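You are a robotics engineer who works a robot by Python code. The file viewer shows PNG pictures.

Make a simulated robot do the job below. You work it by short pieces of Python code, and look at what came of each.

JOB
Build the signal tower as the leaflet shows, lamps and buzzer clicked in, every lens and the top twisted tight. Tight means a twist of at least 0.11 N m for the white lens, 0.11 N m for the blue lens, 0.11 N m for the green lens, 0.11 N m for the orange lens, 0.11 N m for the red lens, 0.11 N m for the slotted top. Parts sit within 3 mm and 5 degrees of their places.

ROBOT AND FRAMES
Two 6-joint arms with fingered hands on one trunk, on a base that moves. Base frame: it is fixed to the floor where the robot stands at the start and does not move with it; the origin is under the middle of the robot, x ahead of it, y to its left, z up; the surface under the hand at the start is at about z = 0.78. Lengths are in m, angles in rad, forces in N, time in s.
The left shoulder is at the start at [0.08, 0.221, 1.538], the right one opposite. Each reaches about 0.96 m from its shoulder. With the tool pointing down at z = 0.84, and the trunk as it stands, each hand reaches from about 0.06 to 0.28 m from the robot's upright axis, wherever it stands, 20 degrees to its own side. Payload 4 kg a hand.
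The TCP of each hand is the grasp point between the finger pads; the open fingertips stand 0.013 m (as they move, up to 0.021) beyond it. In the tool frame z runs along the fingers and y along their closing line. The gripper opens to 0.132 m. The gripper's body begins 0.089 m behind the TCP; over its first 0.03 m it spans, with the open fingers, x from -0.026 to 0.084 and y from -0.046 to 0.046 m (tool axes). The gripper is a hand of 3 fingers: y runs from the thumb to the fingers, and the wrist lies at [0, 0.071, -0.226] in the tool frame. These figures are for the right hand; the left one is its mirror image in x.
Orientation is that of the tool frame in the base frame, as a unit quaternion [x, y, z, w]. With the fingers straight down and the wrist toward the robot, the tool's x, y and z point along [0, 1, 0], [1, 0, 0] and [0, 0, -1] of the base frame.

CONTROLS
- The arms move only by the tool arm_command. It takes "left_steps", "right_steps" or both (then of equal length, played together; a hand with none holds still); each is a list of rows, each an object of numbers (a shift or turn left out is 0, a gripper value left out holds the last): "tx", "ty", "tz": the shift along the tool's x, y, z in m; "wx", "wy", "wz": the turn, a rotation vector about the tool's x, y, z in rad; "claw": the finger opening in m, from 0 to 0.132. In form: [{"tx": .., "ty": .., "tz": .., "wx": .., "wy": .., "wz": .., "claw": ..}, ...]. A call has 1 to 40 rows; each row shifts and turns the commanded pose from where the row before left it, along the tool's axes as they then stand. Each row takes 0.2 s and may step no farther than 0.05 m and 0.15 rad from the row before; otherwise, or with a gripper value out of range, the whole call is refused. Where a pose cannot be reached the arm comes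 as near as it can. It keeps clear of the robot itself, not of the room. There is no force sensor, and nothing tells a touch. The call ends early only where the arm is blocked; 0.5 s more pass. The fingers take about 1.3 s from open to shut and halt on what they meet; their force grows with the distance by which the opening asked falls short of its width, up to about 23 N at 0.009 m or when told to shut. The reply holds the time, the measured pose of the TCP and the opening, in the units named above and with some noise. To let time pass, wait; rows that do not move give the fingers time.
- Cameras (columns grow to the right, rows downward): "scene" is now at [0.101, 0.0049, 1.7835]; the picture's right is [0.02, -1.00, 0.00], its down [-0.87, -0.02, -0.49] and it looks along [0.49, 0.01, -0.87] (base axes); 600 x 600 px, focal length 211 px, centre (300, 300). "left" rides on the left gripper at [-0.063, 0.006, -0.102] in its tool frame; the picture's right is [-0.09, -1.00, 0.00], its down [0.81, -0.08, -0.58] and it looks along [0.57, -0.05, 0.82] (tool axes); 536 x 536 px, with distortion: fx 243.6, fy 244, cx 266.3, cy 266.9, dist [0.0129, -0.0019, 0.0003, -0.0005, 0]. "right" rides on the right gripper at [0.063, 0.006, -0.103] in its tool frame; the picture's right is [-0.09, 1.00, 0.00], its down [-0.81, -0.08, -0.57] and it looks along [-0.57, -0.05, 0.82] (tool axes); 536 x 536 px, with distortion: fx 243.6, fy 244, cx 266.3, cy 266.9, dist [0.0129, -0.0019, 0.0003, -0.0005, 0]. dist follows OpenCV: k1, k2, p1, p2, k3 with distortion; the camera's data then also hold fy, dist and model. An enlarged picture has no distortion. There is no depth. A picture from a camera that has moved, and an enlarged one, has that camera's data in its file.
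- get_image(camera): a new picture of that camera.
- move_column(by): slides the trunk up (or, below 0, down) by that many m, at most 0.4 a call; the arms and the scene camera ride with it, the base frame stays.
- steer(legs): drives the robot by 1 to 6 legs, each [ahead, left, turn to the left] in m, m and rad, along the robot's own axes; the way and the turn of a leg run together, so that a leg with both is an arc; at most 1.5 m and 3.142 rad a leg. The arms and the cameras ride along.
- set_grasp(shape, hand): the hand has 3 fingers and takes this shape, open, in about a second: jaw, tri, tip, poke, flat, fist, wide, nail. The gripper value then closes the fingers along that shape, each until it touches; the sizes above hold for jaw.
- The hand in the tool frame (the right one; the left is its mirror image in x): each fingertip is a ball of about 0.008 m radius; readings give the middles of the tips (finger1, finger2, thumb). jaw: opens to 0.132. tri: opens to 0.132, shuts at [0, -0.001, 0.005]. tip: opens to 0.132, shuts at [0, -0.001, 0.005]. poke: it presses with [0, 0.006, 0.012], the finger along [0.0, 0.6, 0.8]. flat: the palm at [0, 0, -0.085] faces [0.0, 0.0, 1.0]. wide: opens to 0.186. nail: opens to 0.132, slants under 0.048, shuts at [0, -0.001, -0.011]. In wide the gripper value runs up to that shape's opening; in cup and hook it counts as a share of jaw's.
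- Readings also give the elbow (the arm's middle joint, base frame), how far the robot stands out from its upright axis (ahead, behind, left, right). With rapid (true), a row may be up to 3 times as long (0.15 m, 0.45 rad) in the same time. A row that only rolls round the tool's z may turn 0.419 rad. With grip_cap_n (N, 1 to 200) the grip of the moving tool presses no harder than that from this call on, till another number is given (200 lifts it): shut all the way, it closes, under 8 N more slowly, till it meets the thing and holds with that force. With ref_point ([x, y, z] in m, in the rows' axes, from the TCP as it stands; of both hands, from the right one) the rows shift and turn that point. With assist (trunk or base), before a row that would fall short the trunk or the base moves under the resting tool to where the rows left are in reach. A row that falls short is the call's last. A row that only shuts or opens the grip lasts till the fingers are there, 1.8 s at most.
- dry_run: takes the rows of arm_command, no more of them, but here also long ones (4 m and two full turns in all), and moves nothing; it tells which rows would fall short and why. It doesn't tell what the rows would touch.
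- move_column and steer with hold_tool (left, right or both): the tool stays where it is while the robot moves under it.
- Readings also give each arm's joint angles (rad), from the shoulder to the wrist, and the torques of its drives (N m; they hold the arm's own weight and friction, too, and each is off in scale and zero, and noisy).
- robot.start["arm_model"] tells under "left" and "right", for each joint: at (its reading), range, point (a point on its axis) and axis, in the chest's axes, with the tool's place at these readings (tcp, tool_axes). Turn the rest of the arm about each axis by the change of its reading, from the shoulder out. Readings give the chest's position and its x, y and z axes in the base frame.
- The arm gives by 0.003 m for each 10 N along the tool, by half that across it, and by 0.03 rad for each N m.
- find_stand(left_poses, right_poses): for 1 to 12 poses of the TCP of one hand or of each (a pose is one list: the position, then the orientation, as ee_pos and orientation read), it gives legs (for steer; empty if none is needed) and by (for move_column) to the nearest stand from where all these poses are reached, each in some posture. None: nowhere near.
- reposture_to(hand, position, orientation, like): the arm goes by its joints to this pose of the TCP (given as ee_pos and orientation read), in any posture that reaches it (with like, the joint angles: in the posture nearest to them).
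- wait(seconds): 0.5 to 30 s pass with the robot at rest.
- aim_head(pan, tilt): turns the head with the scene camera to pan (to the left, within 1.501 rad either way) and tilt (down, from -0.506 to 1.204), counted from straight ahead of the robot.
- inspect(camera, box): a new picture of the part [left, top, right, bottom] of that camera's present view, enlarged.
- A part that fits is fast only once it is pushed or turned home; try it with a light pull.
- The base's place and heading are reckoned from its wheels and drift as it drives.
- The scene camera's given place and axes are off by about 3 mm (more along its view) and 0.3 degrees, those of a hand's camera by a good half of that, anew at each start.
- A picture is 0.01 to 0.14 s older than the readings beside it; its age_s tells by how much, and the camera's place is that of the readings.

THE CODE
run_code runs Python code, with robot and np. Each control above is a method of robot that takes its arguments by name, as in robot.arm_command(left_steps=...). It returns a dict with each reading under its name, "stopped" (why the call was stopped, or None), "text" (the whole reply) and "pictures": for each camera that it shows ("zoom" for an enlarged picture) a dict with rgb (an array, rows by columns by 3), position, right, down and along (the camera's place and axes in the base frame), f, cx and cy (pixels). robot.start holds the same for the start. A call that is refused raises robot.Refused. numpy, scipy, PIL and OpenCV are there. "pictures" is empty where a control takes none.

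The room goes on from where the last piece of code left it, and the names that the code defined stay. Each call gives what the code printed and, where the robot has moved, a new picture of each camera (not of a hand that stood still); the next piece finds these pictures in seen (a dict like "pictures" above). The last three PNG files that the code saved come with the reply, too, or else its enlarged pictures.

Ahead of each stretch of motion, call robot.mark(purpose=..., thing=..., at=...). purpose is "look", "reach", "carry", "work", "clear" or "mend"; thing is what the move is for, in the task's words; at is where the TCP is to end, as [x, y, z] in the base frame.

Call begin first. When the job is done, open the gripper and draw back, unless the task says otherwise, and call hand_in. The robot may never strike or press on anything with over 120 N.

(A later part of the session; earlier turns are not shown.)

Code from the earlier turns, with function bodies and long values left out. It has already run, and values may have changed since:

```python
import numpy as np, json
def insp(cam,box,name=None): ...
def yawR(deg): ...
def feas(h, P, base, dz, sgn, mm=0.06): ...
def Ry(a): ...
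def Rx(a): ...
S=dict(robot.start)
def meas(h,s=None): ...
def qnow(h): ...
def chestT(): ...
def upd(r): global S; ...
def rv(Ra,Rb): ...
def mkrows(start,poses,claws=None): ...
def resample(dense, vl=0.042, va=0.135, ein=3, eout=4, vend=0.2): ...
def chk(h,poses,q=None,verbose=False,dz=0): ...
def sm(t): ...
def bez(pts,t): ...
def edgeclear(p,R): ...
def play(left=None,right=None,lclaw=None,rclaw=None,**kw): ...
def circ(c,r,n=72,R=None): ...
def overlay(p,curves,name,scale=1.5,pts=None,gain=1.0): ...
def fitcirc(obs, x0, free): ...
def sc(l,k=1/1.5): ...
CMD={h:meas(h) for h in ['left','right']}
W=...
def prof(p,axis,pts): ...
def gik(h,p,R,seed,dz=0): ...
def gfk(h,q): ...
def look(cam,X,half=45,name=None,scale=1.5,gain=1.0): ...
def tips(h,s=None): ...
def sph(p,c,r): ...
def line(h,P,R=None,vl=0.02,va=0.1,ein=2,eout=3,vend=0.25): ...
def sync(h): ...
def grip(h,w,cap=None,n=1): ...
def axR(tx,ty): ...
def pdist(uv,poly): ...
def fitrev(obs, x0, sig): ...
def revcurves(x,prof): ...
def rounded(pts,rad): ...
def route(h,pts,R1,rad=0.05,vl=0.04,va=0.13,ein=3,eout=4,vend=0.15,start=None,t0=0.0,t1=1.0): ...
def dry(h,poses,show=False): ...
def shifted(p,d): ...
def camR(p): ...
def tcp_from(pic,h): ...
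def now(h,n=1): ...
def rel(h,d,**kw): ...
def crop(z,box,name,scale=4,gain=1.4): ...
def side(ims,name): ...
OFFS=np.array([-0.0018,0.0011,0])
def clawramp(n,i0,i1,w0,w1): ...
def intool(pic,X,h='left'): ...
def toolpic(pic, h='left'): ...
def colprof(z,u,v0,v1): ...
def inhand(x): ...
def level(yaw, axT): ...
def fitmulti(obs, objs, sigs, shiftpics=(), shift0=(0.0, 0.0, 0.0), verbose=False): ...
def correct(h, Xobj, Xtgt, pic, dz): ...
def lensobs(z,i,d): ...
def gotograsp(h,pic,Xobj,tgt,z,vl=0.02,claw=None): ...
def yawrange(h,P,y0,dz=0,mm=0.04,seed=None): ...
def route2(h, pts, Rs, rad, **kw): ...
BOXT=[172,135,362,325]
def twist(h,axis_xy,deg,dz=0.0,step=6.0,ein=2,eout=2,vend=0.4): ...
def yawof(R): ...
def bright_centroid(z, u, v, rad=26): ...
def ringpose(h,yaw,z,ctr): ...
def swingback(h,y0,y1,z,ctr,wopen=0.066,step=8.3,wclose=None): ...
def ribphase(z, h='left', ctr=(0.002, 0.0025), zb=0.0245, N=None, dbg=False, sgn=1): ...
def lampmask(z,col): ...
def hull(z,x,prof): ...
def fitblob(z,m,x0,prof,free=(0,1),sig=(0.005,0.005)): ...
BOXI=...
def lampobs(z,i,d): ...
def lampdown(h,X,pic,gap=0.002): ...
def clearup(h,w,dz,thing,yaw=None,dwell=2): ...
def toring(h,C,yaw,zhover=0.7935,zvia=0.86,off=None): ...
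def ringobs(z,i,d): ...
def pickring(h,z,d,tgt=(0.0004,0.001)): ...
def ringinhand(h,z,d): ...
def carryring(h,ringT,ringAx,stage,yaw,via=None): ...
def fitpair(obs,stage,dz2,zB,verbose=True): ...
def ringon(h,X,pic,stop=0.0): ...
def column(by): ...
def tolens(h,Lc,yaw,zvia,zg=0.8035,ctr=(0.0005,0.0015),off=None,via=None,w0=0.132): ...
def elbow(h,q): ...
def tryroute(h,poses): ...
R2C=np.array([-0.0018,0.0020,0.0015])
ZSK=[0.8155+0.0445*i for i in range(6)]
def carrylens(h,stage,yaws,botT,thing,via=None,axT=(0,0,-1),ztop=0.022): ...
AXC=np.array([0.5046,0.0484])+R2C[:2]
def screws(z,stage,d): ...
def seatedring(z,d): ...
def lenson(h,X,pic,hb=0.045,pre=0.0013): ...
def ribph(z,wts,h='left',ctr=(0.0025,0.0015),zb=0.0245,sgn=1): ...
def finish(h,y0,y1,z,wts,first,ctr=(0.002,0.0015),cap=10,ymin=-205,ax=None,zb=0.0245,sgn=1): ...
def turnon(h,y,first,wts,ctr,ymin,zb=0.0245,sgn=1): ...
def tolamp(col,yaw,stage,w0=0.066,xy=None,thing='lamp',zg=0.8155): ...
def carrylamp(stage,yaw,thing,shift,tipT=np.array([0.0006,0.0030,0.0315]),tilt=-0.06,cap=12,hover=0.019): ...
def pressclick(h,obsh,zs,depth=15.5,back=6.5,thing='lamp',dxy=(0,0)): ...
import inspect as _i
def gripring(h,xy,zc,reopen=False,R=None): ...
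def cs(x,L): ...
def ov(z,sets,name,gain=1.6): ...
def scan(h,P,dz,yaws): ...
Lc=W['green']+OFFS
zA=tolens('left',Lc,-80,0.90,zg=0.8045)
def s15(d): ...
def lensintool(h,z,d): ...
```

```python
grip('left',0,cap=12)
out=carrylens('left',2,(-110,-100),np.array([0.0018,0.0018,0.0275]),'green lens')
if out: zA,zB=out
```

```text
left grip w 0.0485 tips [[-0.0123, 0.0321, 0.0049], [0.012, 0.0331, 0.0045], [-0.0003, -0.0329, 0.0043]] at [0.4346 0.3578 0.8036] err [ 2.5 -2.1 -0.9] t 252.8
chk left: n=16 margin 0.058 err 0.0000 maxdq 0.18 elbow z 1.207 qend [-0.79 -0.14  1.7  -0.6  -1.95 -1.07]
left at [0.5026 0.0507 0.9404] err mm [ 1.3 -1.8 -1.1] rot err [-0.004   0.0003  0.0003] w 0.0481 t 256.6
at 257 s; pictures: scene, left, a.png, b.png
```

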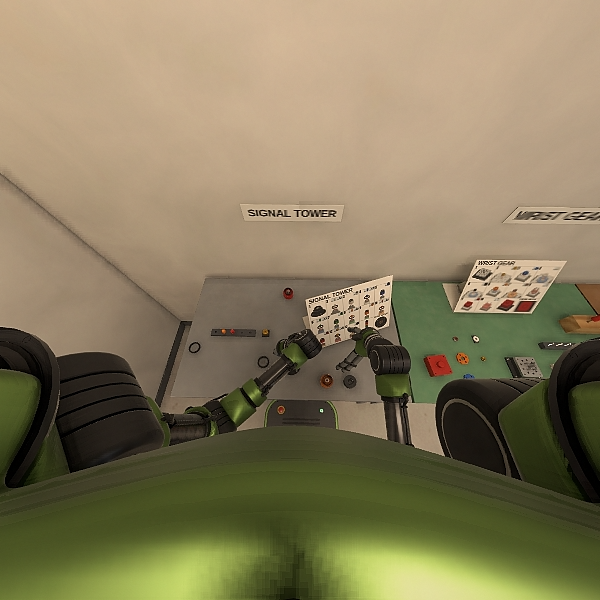

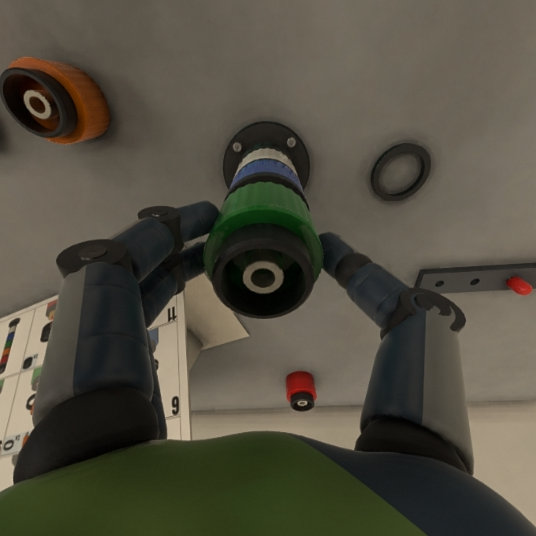

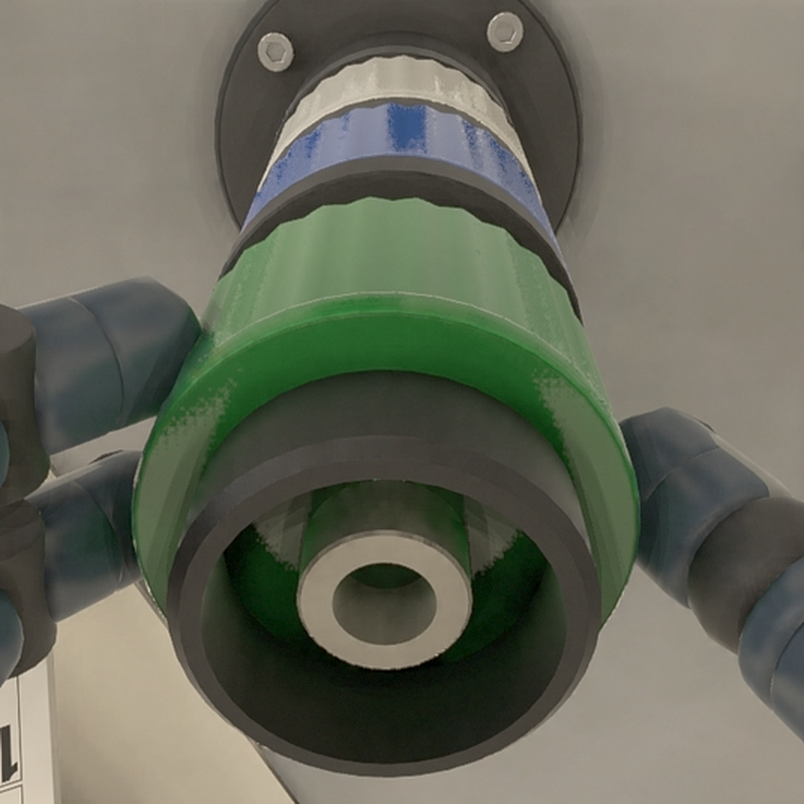

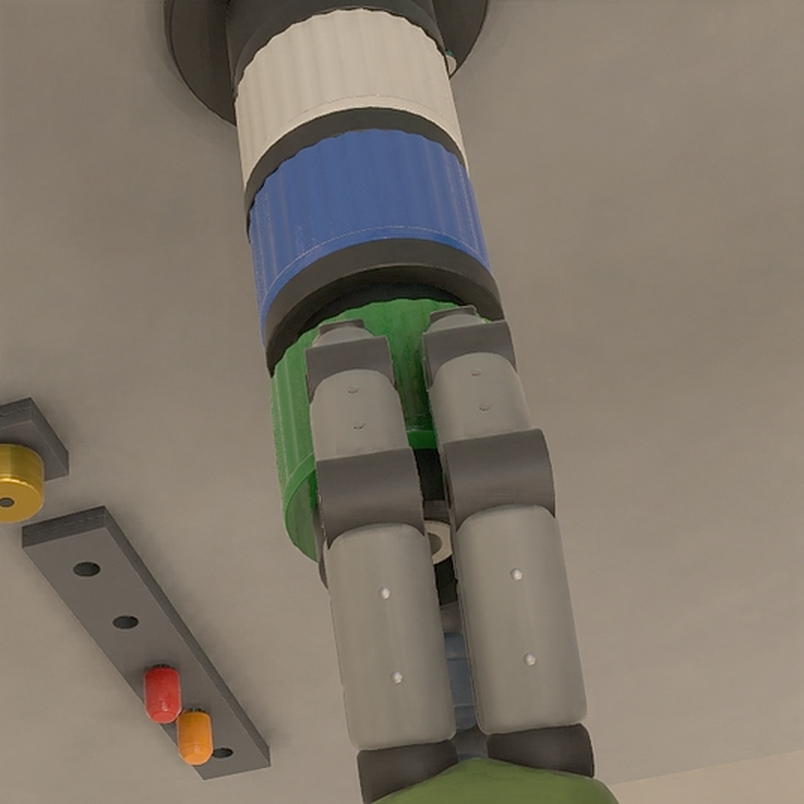

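```python
obs=screws(zA,2,{(-1,-1):(275,51),(-1,1):(505,32)})+seatedring(zA,dict(b=[(395,155)],t=[(395,169)]))
obs+=lensobs(zA,1,dict(hole=[(333,605),(436,603),(385,563),(385,646)],sock=[(299,600),(472,598),(385,669)],rimin=[(201,622),(568,615),(385,480),(385,762)],rimout=[(167,605),(602,595),(385,435),(385,776)],neckb=[(385,370)],sh=[(134,510),(640,505)],bot=[(390,198)]))
obs+=seatedring(zB,dict(b=[(400,238),(263,335)],t=[(400,264),(267,365),(501,305)]))+lensobs(zB,1,dict(bot=[(412,298),(272,385)],sh=[(286,520)],rimout=[(320,570)]))
Xf,sh=fitpair(obs,2,0.054,zB)
T0=[(-0.009,0.028),(-0.0012,0.028),(-0.0535,0.028),(-0.0457,0.028)]; T1=[(0,0.0053),(0,0.009),(0.005,0.018),(0.0038,0.0217),(-0.0098,0.028),(-0.045,0.028)]
ov(zA,[(cs(Xf[0],T0),'yellow'),(cs(Xf[1],T1),'red')],'a.png'); ov(shifted(zB,sh),[(cs(Xf[0],T0),'yellow'),(cs(Xf[1],T1),'red')],'b.png')
```

```text
(0, -0.1195, (-0.0262, -0.0262)) [0.1 0.4]
(0, -0.1195, (-0.0262, 0.0262)) [ 0.1 -1.5]
(0, -0.009, 0.028) [0.6]
(0, -0.0012, 0.028) [1.2]
(1, 0, 0.0053) [ 0.6 -0.4 -0.7  2. ]
(1, 0, 0.009) [-0.8 -0.4 -0.1]
(1, 0.005, 0.018) [ 0.6  1.  -0.6  0.2]
(1, 0.0038, 0.0217) [-0.5 -0.2  0.6 -0.5]
(1, -0.009, 0.0217) [1.6]
(1, -0.0098, 0.028) [-1.2 -1.2]
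(1, -0.045, 0.028) [-0.2]
(0, -0.009, 0.028) [-0.2  0.9]
(0, -0.0012, 0.028) [-0.6  0.6 -0.1]
(1, -0.045, 0.028) [ 0.9 -0.4]
(1, -0.0098, 0.028) [-0.8]
(1, 0.0038, 0.0217) [-0.2]
rms 0.79 shift [ 0.0002 -0.0037 -0.002 ]
[[ 0.5049  0.0486  0.9049 -0.0057  0.0016]
 [ 0.5052  0.0478  0.9601  0.0044 -0.0059]] offset mm [ 0.2817 -0.795  55.2132]
at 257 s; pictures: a.png, b.png
```

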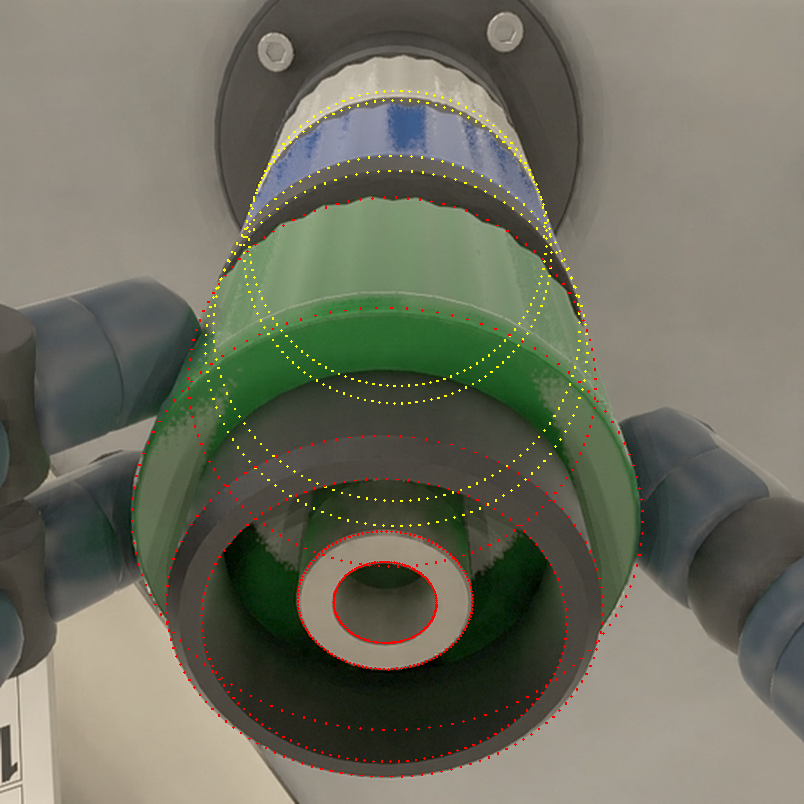

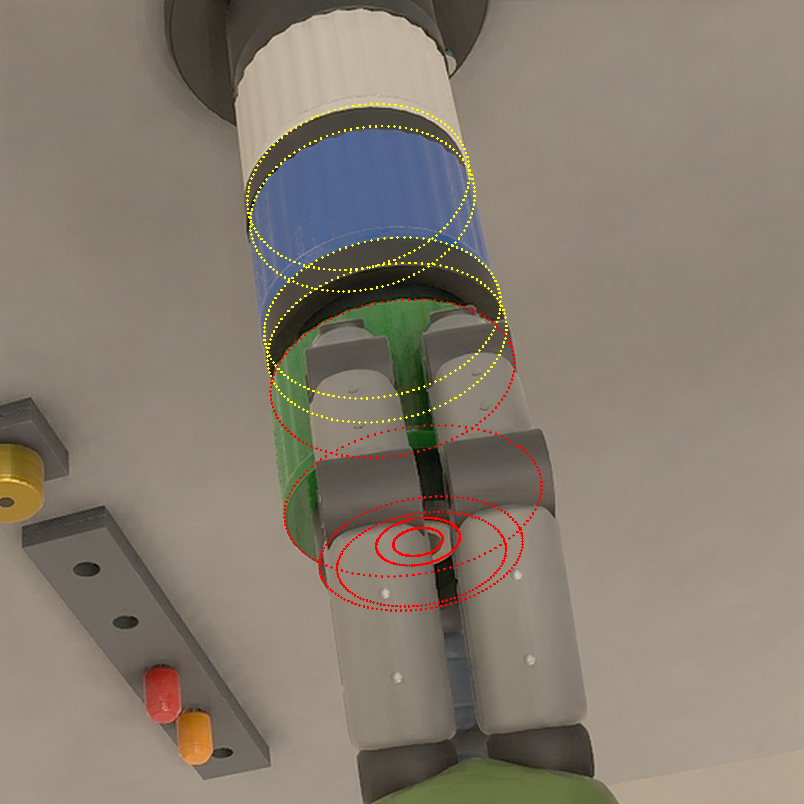

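```python
axC,de=lenson('left',Xf,zA); print(axC,de)
def yawof(R): 
    return np.degrees(np.arctan2(R[1,1],R[0,1]))
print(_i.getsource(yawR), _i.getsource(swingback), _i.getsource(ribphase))
WG=(-1,2,-1)
if de<0.0042:
    robot.mark(purpose='work',thing='green lens',at=CMD['left'][0].tolist())
    poses=twist('left',0.5*(axC+AXC),-104,dz=-0.0014,step=8); chk('left',poses)
    if dry('left',poses):
        play(left=poses); print(S['left_joint torques'])
        zA=insp('left',BOXT); overlay(zA,[],'a.png',gain=1.5); zB=look('right',np.r_[AXC,ZSK[2]+0.02],60,'b.png',gain=1.5)
        print(ribph(zA,WG,'left',(0.002,0.0015),0.0275))
```

```text
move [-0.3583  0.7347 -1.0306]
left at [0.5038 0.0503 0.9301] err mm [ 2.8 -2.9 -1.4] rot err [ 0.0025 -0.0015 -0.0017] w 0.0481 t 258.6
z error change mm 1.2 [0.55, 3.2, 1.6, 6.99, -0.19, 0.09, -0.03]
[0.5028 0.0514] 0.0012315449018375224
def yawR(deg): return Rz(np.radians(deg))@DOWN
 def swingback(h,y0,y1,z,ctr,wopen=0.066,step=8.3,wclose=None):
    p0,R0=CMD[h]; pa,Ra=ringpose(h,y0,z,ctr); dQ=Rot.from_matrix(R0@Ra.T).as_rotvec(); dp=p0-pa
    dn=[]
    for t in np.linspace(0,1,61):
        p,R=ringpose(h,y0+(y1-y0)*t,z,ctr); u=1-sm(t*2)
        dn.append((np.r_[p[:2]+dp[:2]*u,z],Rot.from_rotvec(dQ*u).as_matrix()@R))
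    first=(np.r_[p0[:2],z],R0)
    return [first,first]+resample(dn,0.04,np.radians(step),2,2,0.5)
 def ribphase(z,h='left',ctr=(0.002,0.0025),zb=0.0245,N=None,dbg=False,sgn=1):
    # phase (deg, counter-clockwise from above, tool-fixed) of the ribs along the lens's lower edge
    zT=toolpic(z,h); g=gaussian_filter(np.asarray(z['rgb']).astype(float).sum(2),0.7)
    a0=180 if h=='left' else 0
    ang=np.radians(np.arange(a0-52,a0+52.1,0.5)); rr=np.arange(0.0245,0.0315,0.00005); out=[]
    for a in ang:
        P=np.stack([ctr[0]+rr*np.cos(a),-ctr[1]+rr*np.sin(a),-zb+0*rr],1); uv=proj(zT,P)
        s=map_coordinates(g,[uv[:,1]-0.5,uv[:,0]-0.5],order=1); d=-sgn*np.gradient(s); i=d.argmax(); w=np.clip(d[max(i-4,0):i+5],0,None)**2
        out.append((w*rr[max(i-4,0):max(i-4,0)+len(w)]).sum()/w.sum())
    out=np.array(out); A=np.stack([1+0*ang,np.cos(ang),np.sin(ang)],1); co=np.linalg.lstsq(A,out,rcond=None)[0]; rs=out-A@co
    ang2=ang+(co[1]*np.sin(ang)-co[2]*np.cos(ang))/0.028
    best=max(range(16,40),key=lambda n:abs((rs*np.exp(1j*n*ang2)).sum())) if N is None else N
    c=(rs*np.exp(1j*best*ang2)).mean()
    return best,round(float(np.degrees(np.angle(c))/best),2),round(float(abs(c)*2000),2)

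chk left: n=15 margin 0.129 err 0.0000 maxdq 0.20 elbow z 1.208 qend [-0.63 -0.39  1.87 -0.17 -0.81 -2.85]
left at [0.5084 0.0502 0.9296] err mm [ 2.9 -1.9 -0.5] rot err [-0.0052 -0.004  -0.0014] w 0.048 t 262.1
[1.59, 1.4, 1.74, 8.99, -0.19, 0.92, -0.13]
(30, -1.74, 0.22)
at 262 s; pictures: scene, left, a.png, b.png
```

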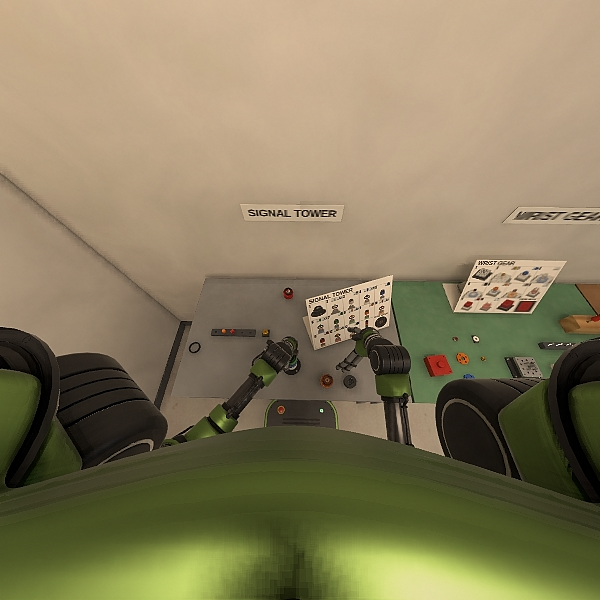

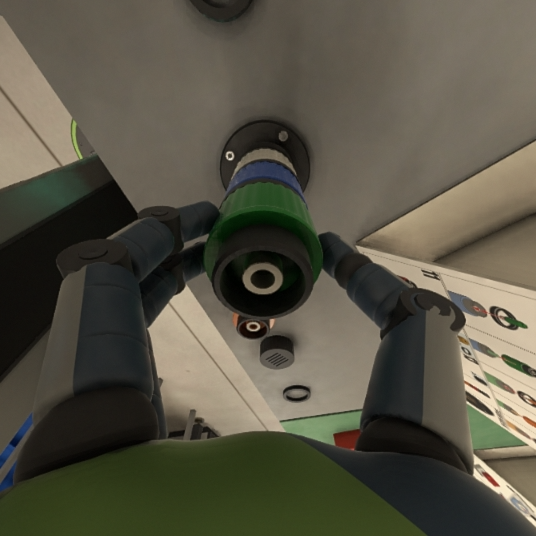

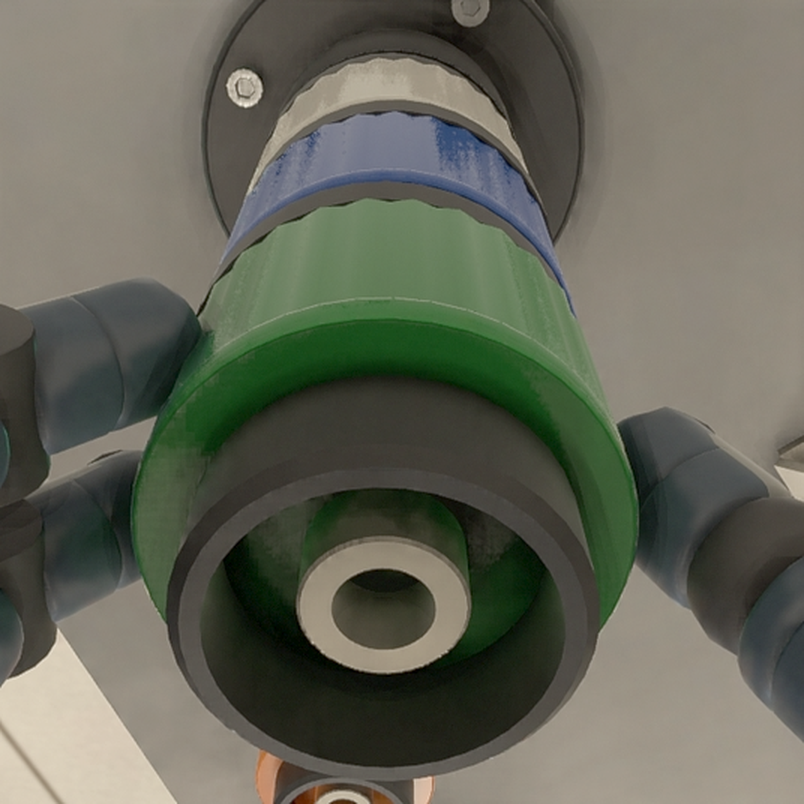

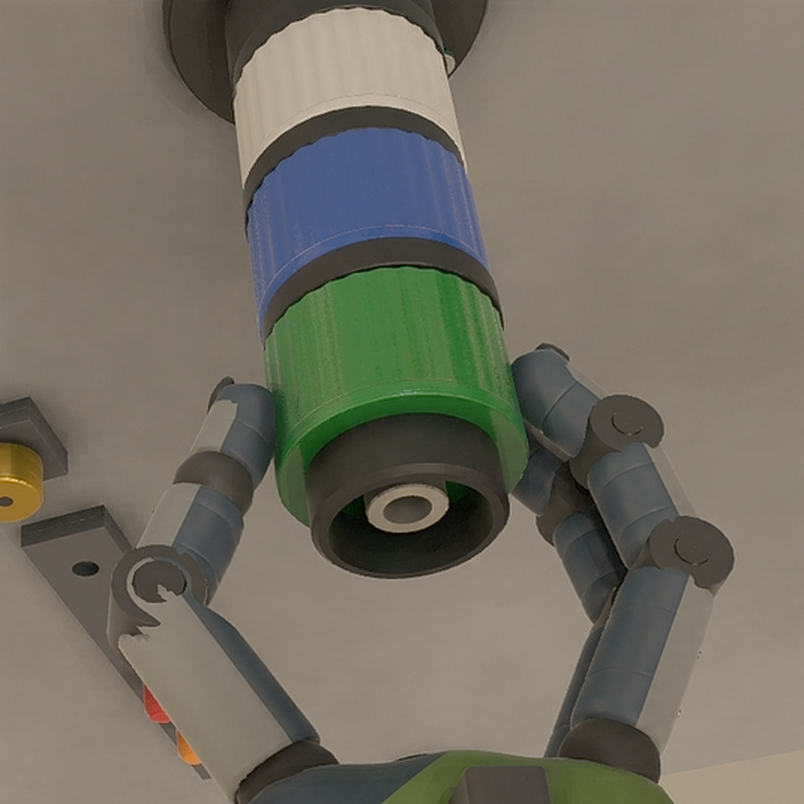

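```python
print(CMD['left'][0])
y=finish('left',-204,-118,CMD['left'][0][2]+0.0012,WG,60,zb=0.0275)
zA=insp('left',BOXT); overlay(zA,[],'a.png',gain=1.5); zB=look('right',np.r_[AXC,ZSK[2]+0.02],60,'b.png',gain=1.5)
```

```text
[0.5055 0.0521 0.9301]
chk left: n=14 margin 0.148 err 0.0000 maxdq 0.22 elbow z 1.207 qend [-0.82 -0.18  1.71 -0.66 -1.75 -1.29]
left at [0.504  0.0503 0.9312] err mm [ 2.3 -2.4 -0.1] rot err [ 0.0039 -0.001  -0.0003] w 0.0644 t 265.4
left grip w 0.0487 tips [[-0.0121, 0.0313, 0.0051], [0.0117, 0.0335, 0.0047], [0.0001, -0.033, 0.0041]] at [0.5049 0.0505 0.9308] err [ 3.2 -2.2 -0.5] t 266.9
phase (30, -3.66, 0.22) [0.81, 4.74, 1.5, 8.27, -0.3, 0.25, -0.1]
left at [0.505  0.0503 0.9287] err mm [ 0.8 -2.2 -1.7] rot err [ 0.0015 -0.0042  0.0132] w 0.0488 t 269.9
yaw -178 slip mod 12 6.74 amp 0.22 [0.62, 0.59, 1.67, 7.71, -0.41, 0.47, -0.58]
left at [0.5063 0.0522 0.9293] err mm [ 1.8 -0.1 -1. ] rot err [ 0.0026 -0.0058  0.0123] w 0.0495 t 270.9
yaw -185 slip mod 12 6.5 amp 0.22 [-0.32, 2.05, 1.4, 8.65, 0.23, 1.0, -0.16]
TIGHT
at 271 s; pictures: scene, left, a.png, b.png
```

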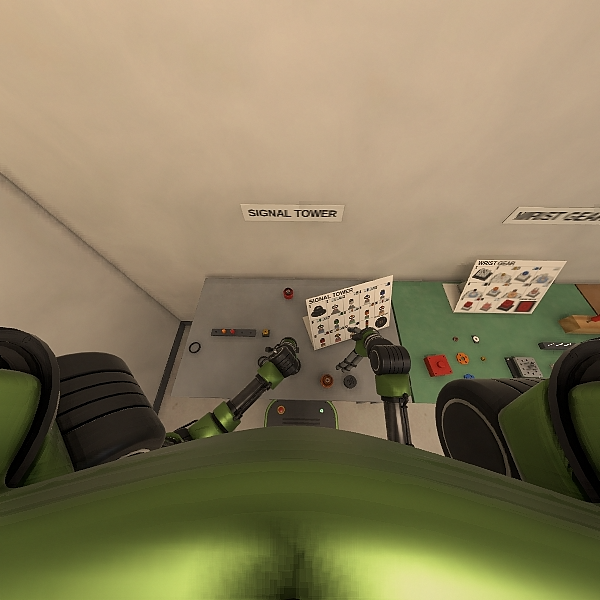

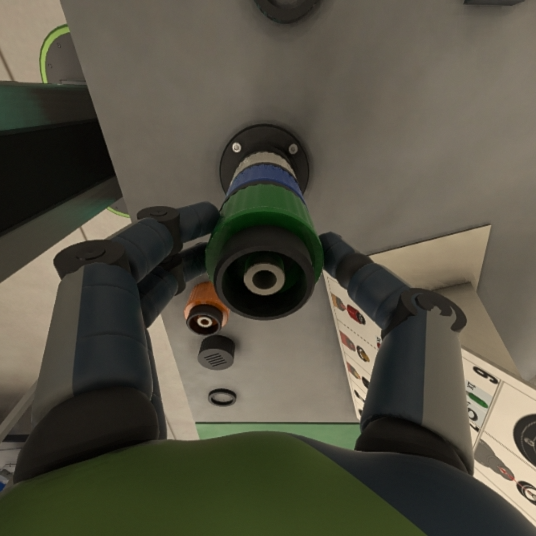

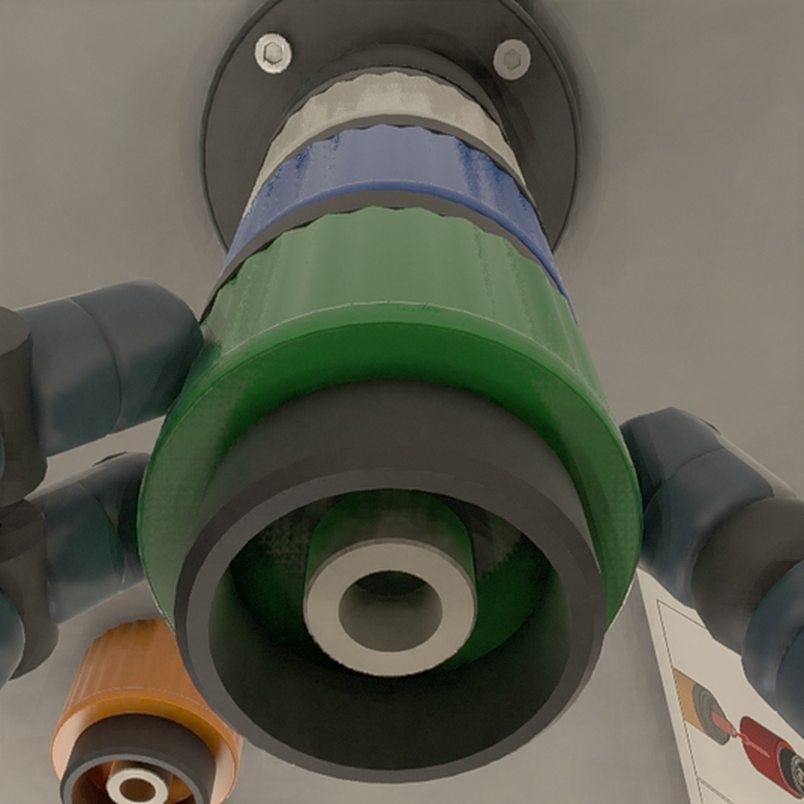

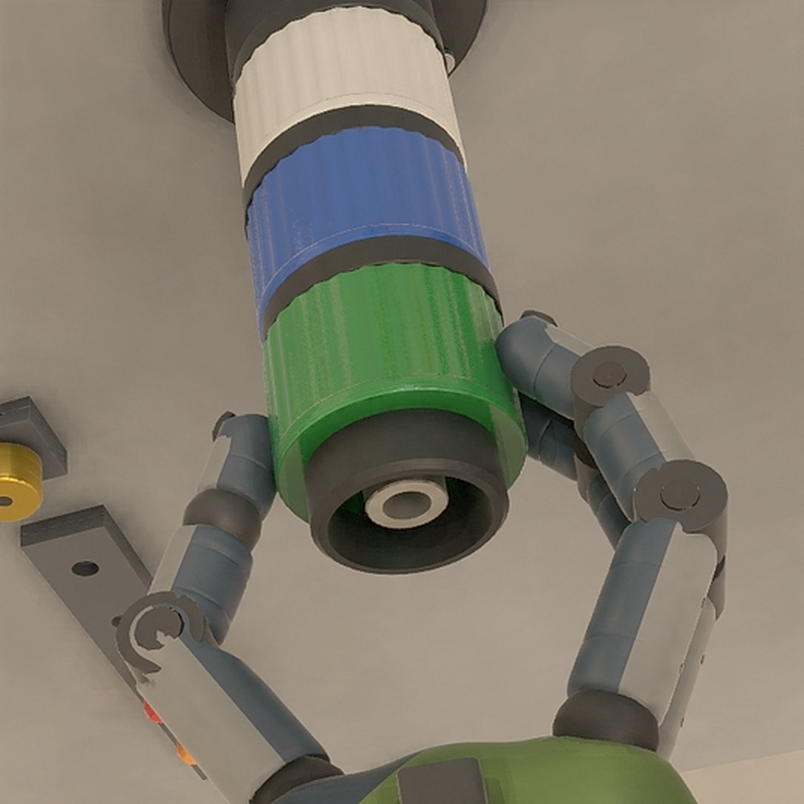

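```python
STAGE=3
robot.mark(purpose='clear',thing='green lens',at=(CMD['left'][0]+[0,0,0.07]).tolist())
grip('left',0.066)
v=tolamp('o',-148,3,thing='orange lamp')
```

```text
left grip w 0.0643 tips [[-0.0115, 0.04, 0.005], [0.0116, 0.0399, 0.0042], [0.0008, -0.0409, 0.0041]] at [0.5062 0.0507 0.9292] err [ 1.7 -1.6 -1.1] t 272.0
chk left: n=18 margin 0.044 err 0.0000 maxdq 0.15 elbow z 1.207 qend [ 0.41  0.13  1.01 -0.22 -0.46 -2.83]
left at [0.6713 0.4041 0.8117] err mm [ 3.2 -3.3 -3.8] rot err [-0.0054 -0.0016 -0.0054] w 0.0372 t 276.9
[0.6674 0.4025 0.8117 0.     0.    ] 2.98 in tool [0.0007 0.0037 0.0024]
at 277 s; pictures: scene, left, a.png
```

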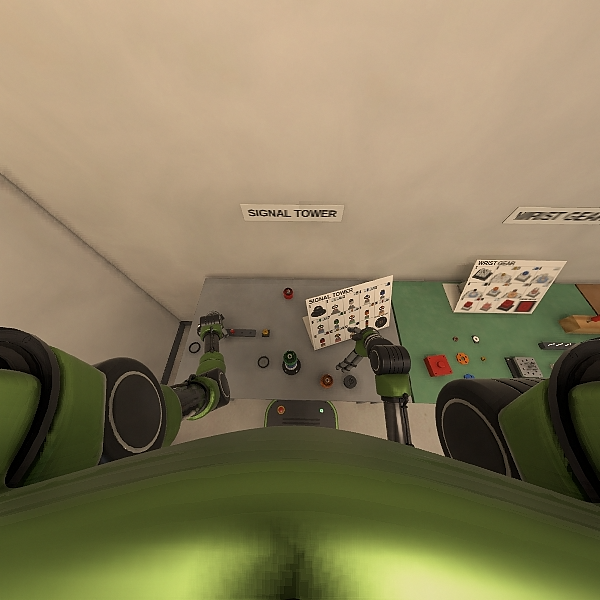

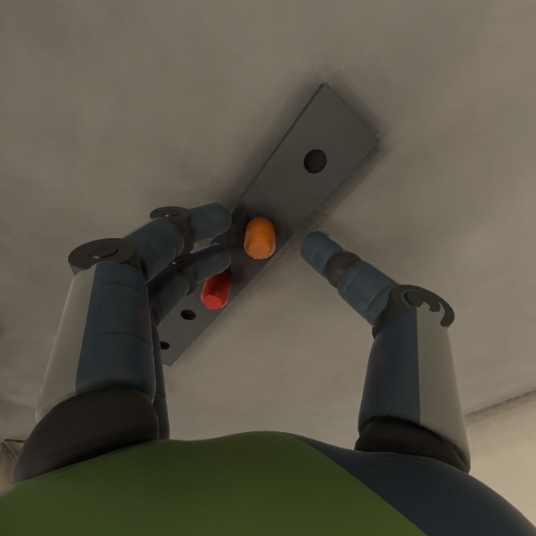

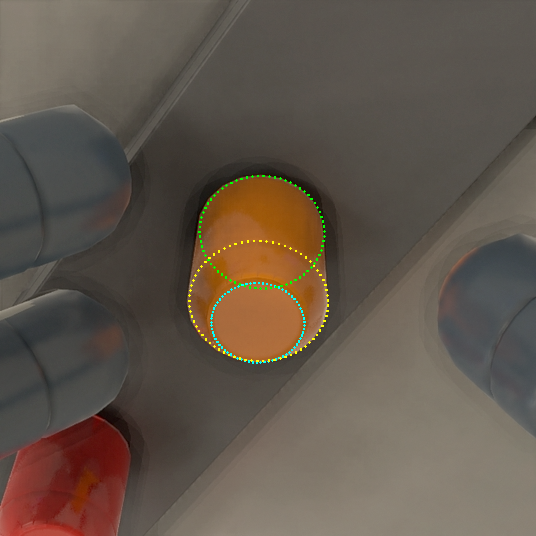

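```python
out=carrylamp(3,-152,'orange lamp',v-np.array([0.0005,0.0046,0.0015]))
if out: zA,zB=out
```

```text
left at [0.671  0.4054 0.8119] err mm [ 2.1 -2.3 -2.7] rot err [-0.0054 -0.0016 -0.0054] w 0.0079 t 278.6
[[-0.0126, 0.0122, 0.0053], [0.0118, 0.0102, 0.0042], [0.0007, -0.0119, 0.0041]]
chk left: n=20 margin 0.055 err 0.0001 maxdq 0.17 elbow z 1.206 qend [-0.77 -0.28  2.01 -0.6  -1.51 -1.92]
left at [0.5098 0.0524 0.9995] err mm [ 3.  -0.8  0.2] rot err [-0.0027  0.0005 -0.    ] w 0.0082 t 283.8
at 284 s; pictures: scene, left, a.png, b.png
```

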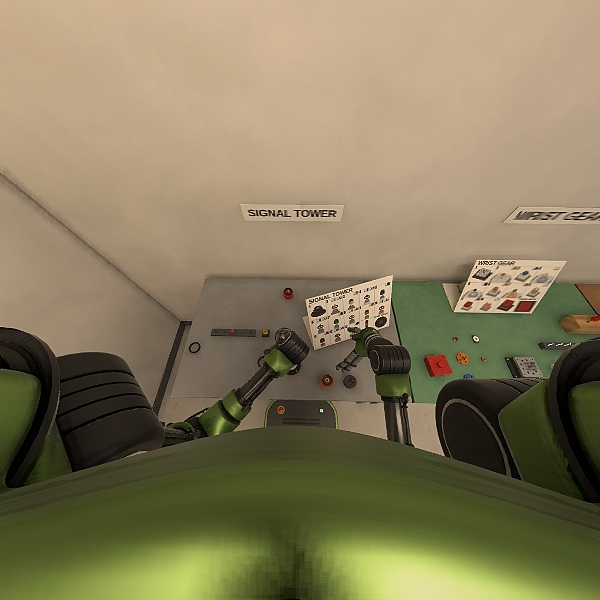

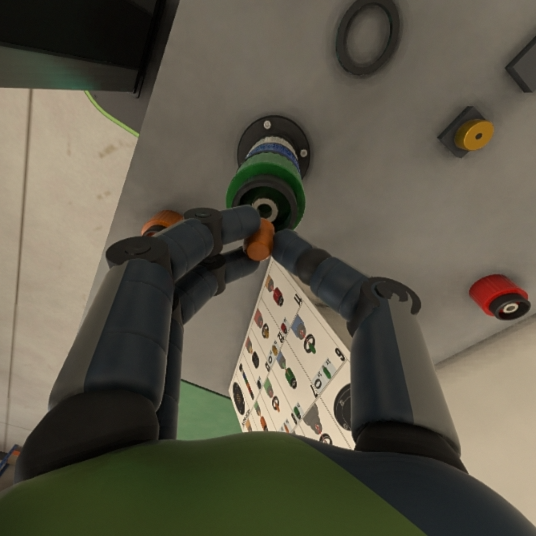

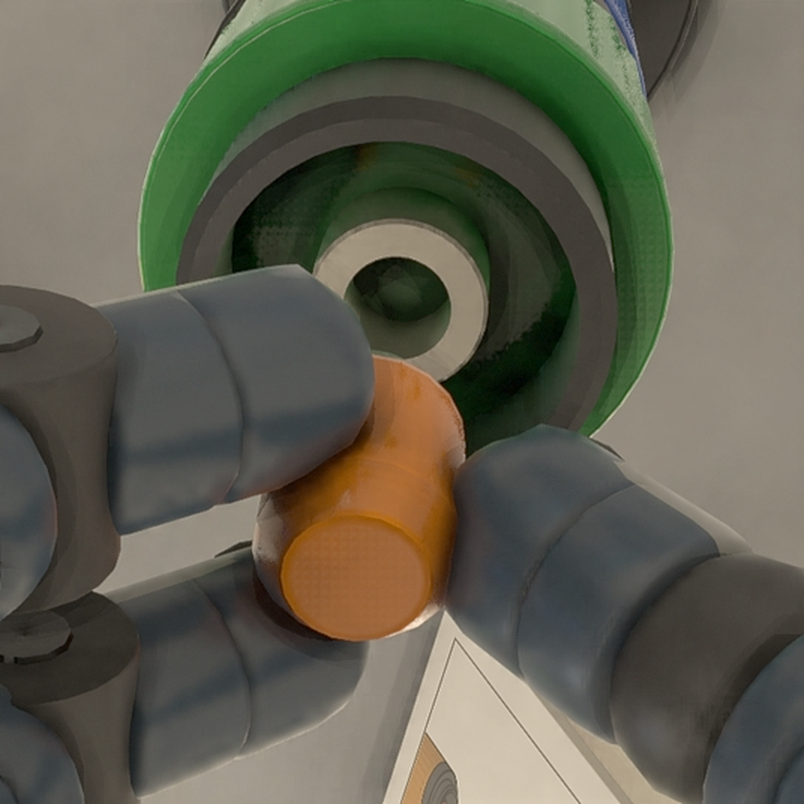

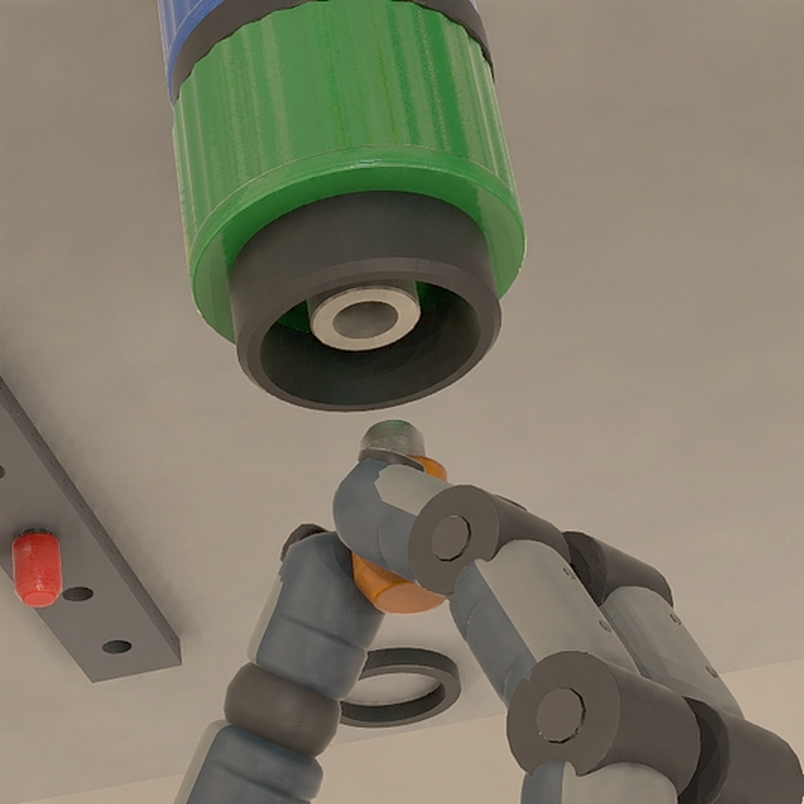

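```python
obs=lensobs(zA,0,dict(hole=[(450,308),(397,257),(352,280),(432,347)],sock=[(488,305),(400,219),(316,270)],rimin=[(232,262),(578,300),(390,141)],rimout=[(177,270),(617,310),(390,96)],neckb=[(385,58)],sh=[(139,230),(674,250)]))
obs+=lampobs(zA,1,dict(top=[(283,578),(429,578),(356,517),(356,638)],cyl=[(255,545),(457,540)],bot=[(464,435),(385,356)]))
obs+=lensobs(zB,0,dict(hole=[(333,321),(398,317),(365,301),(365,338)],sock=[(310,322),(420,313),(365,350)],rimin=[(260,352),(476,322),(368,272)],rimout=[(236,345),(501,318),(368,257),(365,411)],neckb=[(365,191)],sh=[(190,290),(526,245)]))
obs+=lampobs(zB,1,dict(stem=[(360,445),(424,440),(392,421)],bot=[(447,474)],top=[(405,613)],cyl=[(353,570)]))
Xf,sh=fitpair(obs,3,0.05,zB)
LAMPC=[(0,0.0052),(-0.0045,0.008),(-0.022,0.008),(-0.0285,0.005)]
ov(zA,[(cs(Xf[0],T1),'yellow'),(cs(Xf[1],LAMPC),'red')],'a.png'); ov(shifted(zB,sh),[(cs(Xf[0],T1),'yellow'),(cs(Xf[1],LAMPC),'red')],'b.png')
print('tip',Xf[1][:3]-0.0305*axR(*Xf[1][3:])[:,2]-Xf[0][:3])
```

```text
(0, 0, 0.0053) [-0.6 -0.5  0.3  0.4]
(0, 0, 0.009) [ 0.   0.3 -0.4]
(0, 0.005, 0.018) [-8.5 -0.3  0.2]
(0, 0.0038, 0.0217) [ 0.7 -0.6  0.1]
(0, -0.009, 0.0217) [1.2]
(0, -0.0098, 0.028) [0.6 0.1]
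(1, 0, 0.0052) [1.4 2.3 1.2 0.3]
(1, -0.0045, 0.008) [-1.1 -4. ]
(1, -0.022, 0.008) [ 1. -1.]
(0, 0, 0.0053) [-0.3  0.8 -0.9  0.9]
(0, 0, 0.009) [0.1 0.2 0.6]
(0, 0.005, 0.018) [-0.8 -2.5  4. ]
(0, 0.0038, 0.0217) [-0.2 -0.7  0.5  1.3]
(0, -0.009, 0.0217) [1.4]
(0, -0.0098, 0.028) [-0.1 -0.5]
(1, -0.0285, 0.005) [0.2 1.4 0.5]
(1, -0.022, 0.008) [0.8]
(1, 0, 0.0052) [-0.1]
(1, -0.0045, 0.008) [1.3]
rms 1.72 shift [-0.0015 -0.0025 -0.0043]
[[ 0.505   0.0488  0.9467 -0.0001 -0.0028]
 [ 0.5054  0.0489  0.999   0.0435  0.004 ]] offset mm [ 0.333   0.1393 52.3065]
tip [-0.001   0.      0.0218]
at 284 s; pictures: a.png, b.png
```

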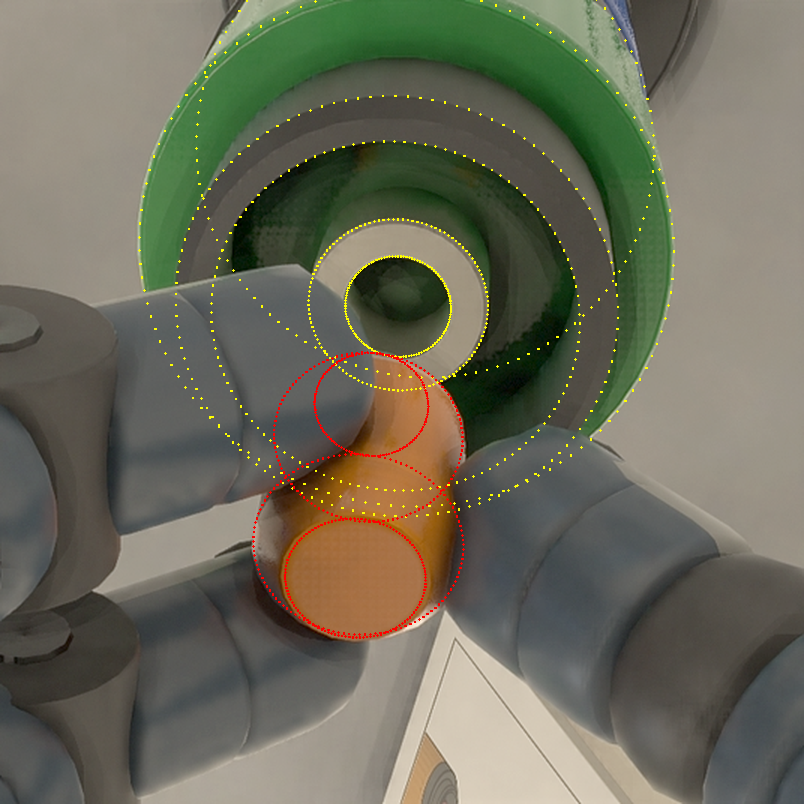

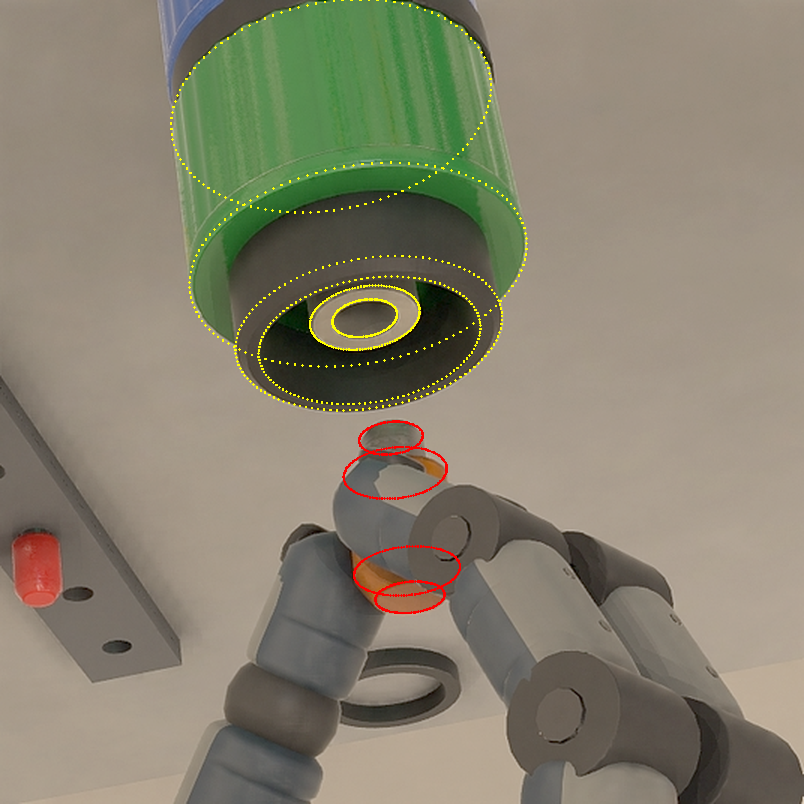

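```python
lampdown('left',Xf,zA)
zA=insp('left',BOXI); overlay(zA,[],'a.png',gain=1.4); zB=look('right',np.r_[AXC,ZSK[3]+0.005],45,'b.png',gain=1.5)
```

```text
move [ -0.3739  -0.1431 -19.6321]
left at [0.5091 0.0517 0.9792] err mm [ 2.6 -1.4 -0.4] rot err [-0.0013 -0.0013 -0.0023] w 0.0082 t 285.3
at 285 s; pictures: scene, left, a.png, b.png
```

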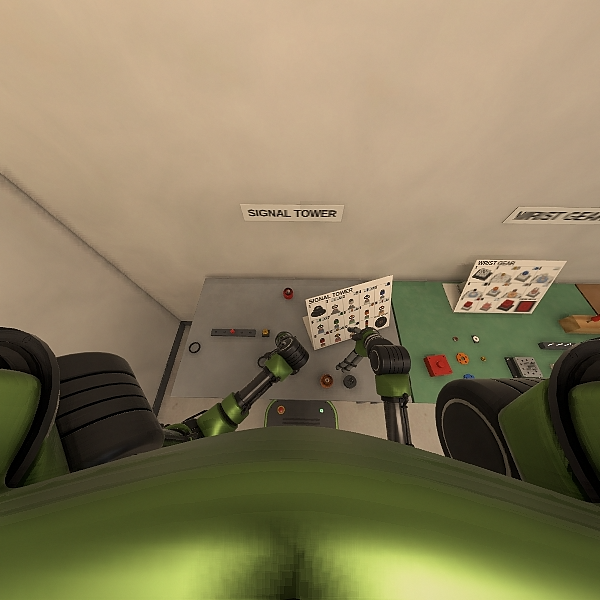

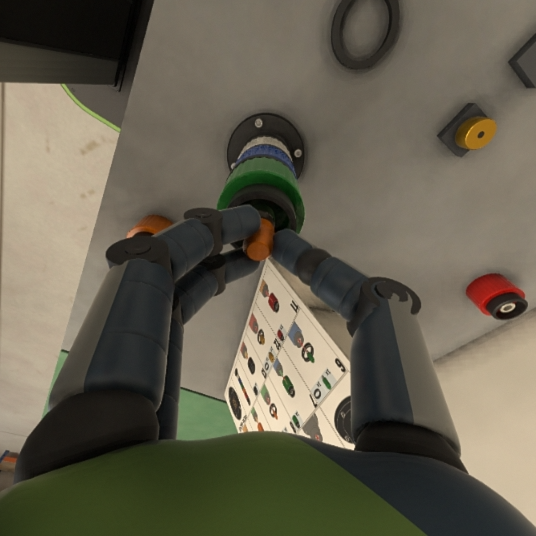

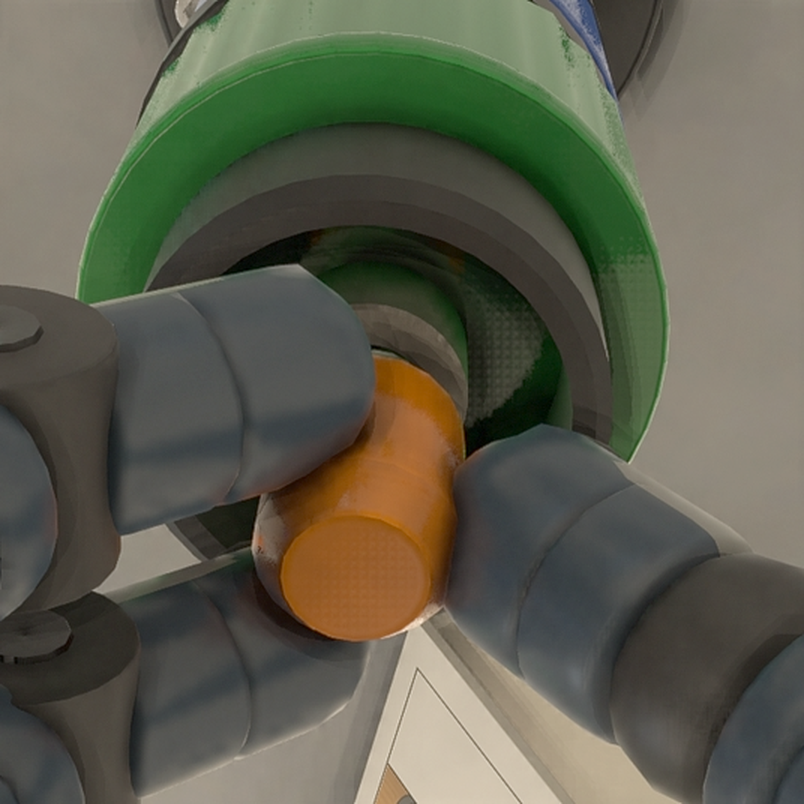

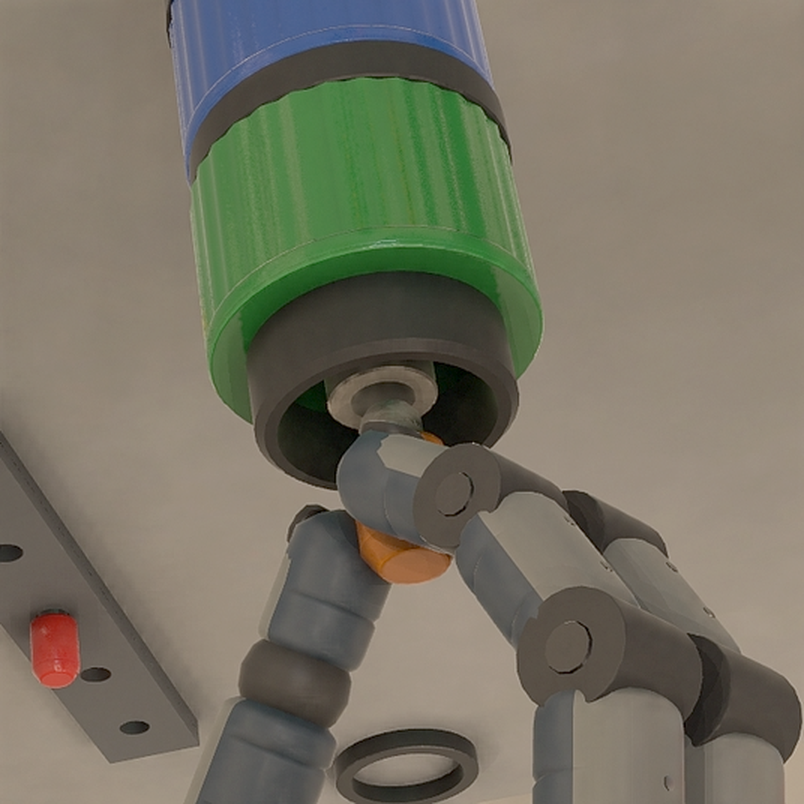

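```python
obs=lensobs(zA,0,dict(sock=[(468,400),(385,304)],rimin=[(572,410),(370,226)],rimout=[(611,400),(370,175)],neckb=[(370,123)],sh=[(79,290),(668,330)],hole=[(378,345)]))
obs+=lampobs(zA,1,dict(top=[(283,578),(429,578),(356,517),(356,638)],cyl=[(255,545),(461,540)],bot=[(464,435),(385,356)]))
obs+=lensobs(zB,0,dict(hole=[(351,403),(415,398),(383,382)],sock=[(328,404),(438,393),(383,366)],rimout=[(255,430),(519,398),(385,338)],neckb=[(385,271)],sh=[(209,365),(543,322)]))
obs+=lampobs(zB,1,dict(stem=[(360,424),(423,418),(392,399)],top=[(415,584)],cyl=[(359,545)]))
Xf,sh=fitpair(obs,3,0.033,zB)
tip=Xf[1][:3]-0.0305*axR(*Xf[1][3:])[:,2]-Xf[0][:3]; print('tip',tip*1000)
ov(shifted(zB,sh),[(cs(Xf[0],T1),'yellow'),(cs(Xf[1],LAMPC),'red')],'b.png')
```

```text
(0, 0, 0.009) [0.1 1.1]
(0, 0.005, 0.018) [ 0.5 -0.9]
(0, 0.0038, 0.0217) [-1.2 -0.3]
(0, -0.009, 0.0217) [1.]
(0, -0.0098, 0.028) [-0.1 -0.4]
(0, 0, 0.0053) [-0.4]
(1, 0, 0.0052) [1.9 1.8 0.9 0.5]
(1, -0.0045, 0.008) [-0.8 -1.5]
(1, -0.022, 0.008) [ 1.6 -0.8]
(0, 0, 0.0053) [ 0.1  0.3 -1.9]
(0, 0, 0.009) [ 0.4  0.1 -0.1]
(0, 0.0038, 0.0217) [-0.4 -0.7 -0.2]
(0, -0.009, 0.0217) [1.3]
(0, -0.0098, 0.028) [-0.2 -1. ]
(1, -0.0285, 0.005) [-0.4  2.   1.9]
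(1, 0, 0.0052) [0.7]
(1, -0.0045, 0.008) [0.8]
rms 1.01 shift [-0.0023 -0.0046 -0.0047]
[[ 0.5042  0.0477  0.9452  0.0002 -0.0006]
 [ 0.5039  0.049   0.9775  0.0018  0.0036]] offset mm [-0.2679  1.2205 32.2613]
tip [-0.3242  1.1093  1.7615]
at 285 s; pictures: b.png
```

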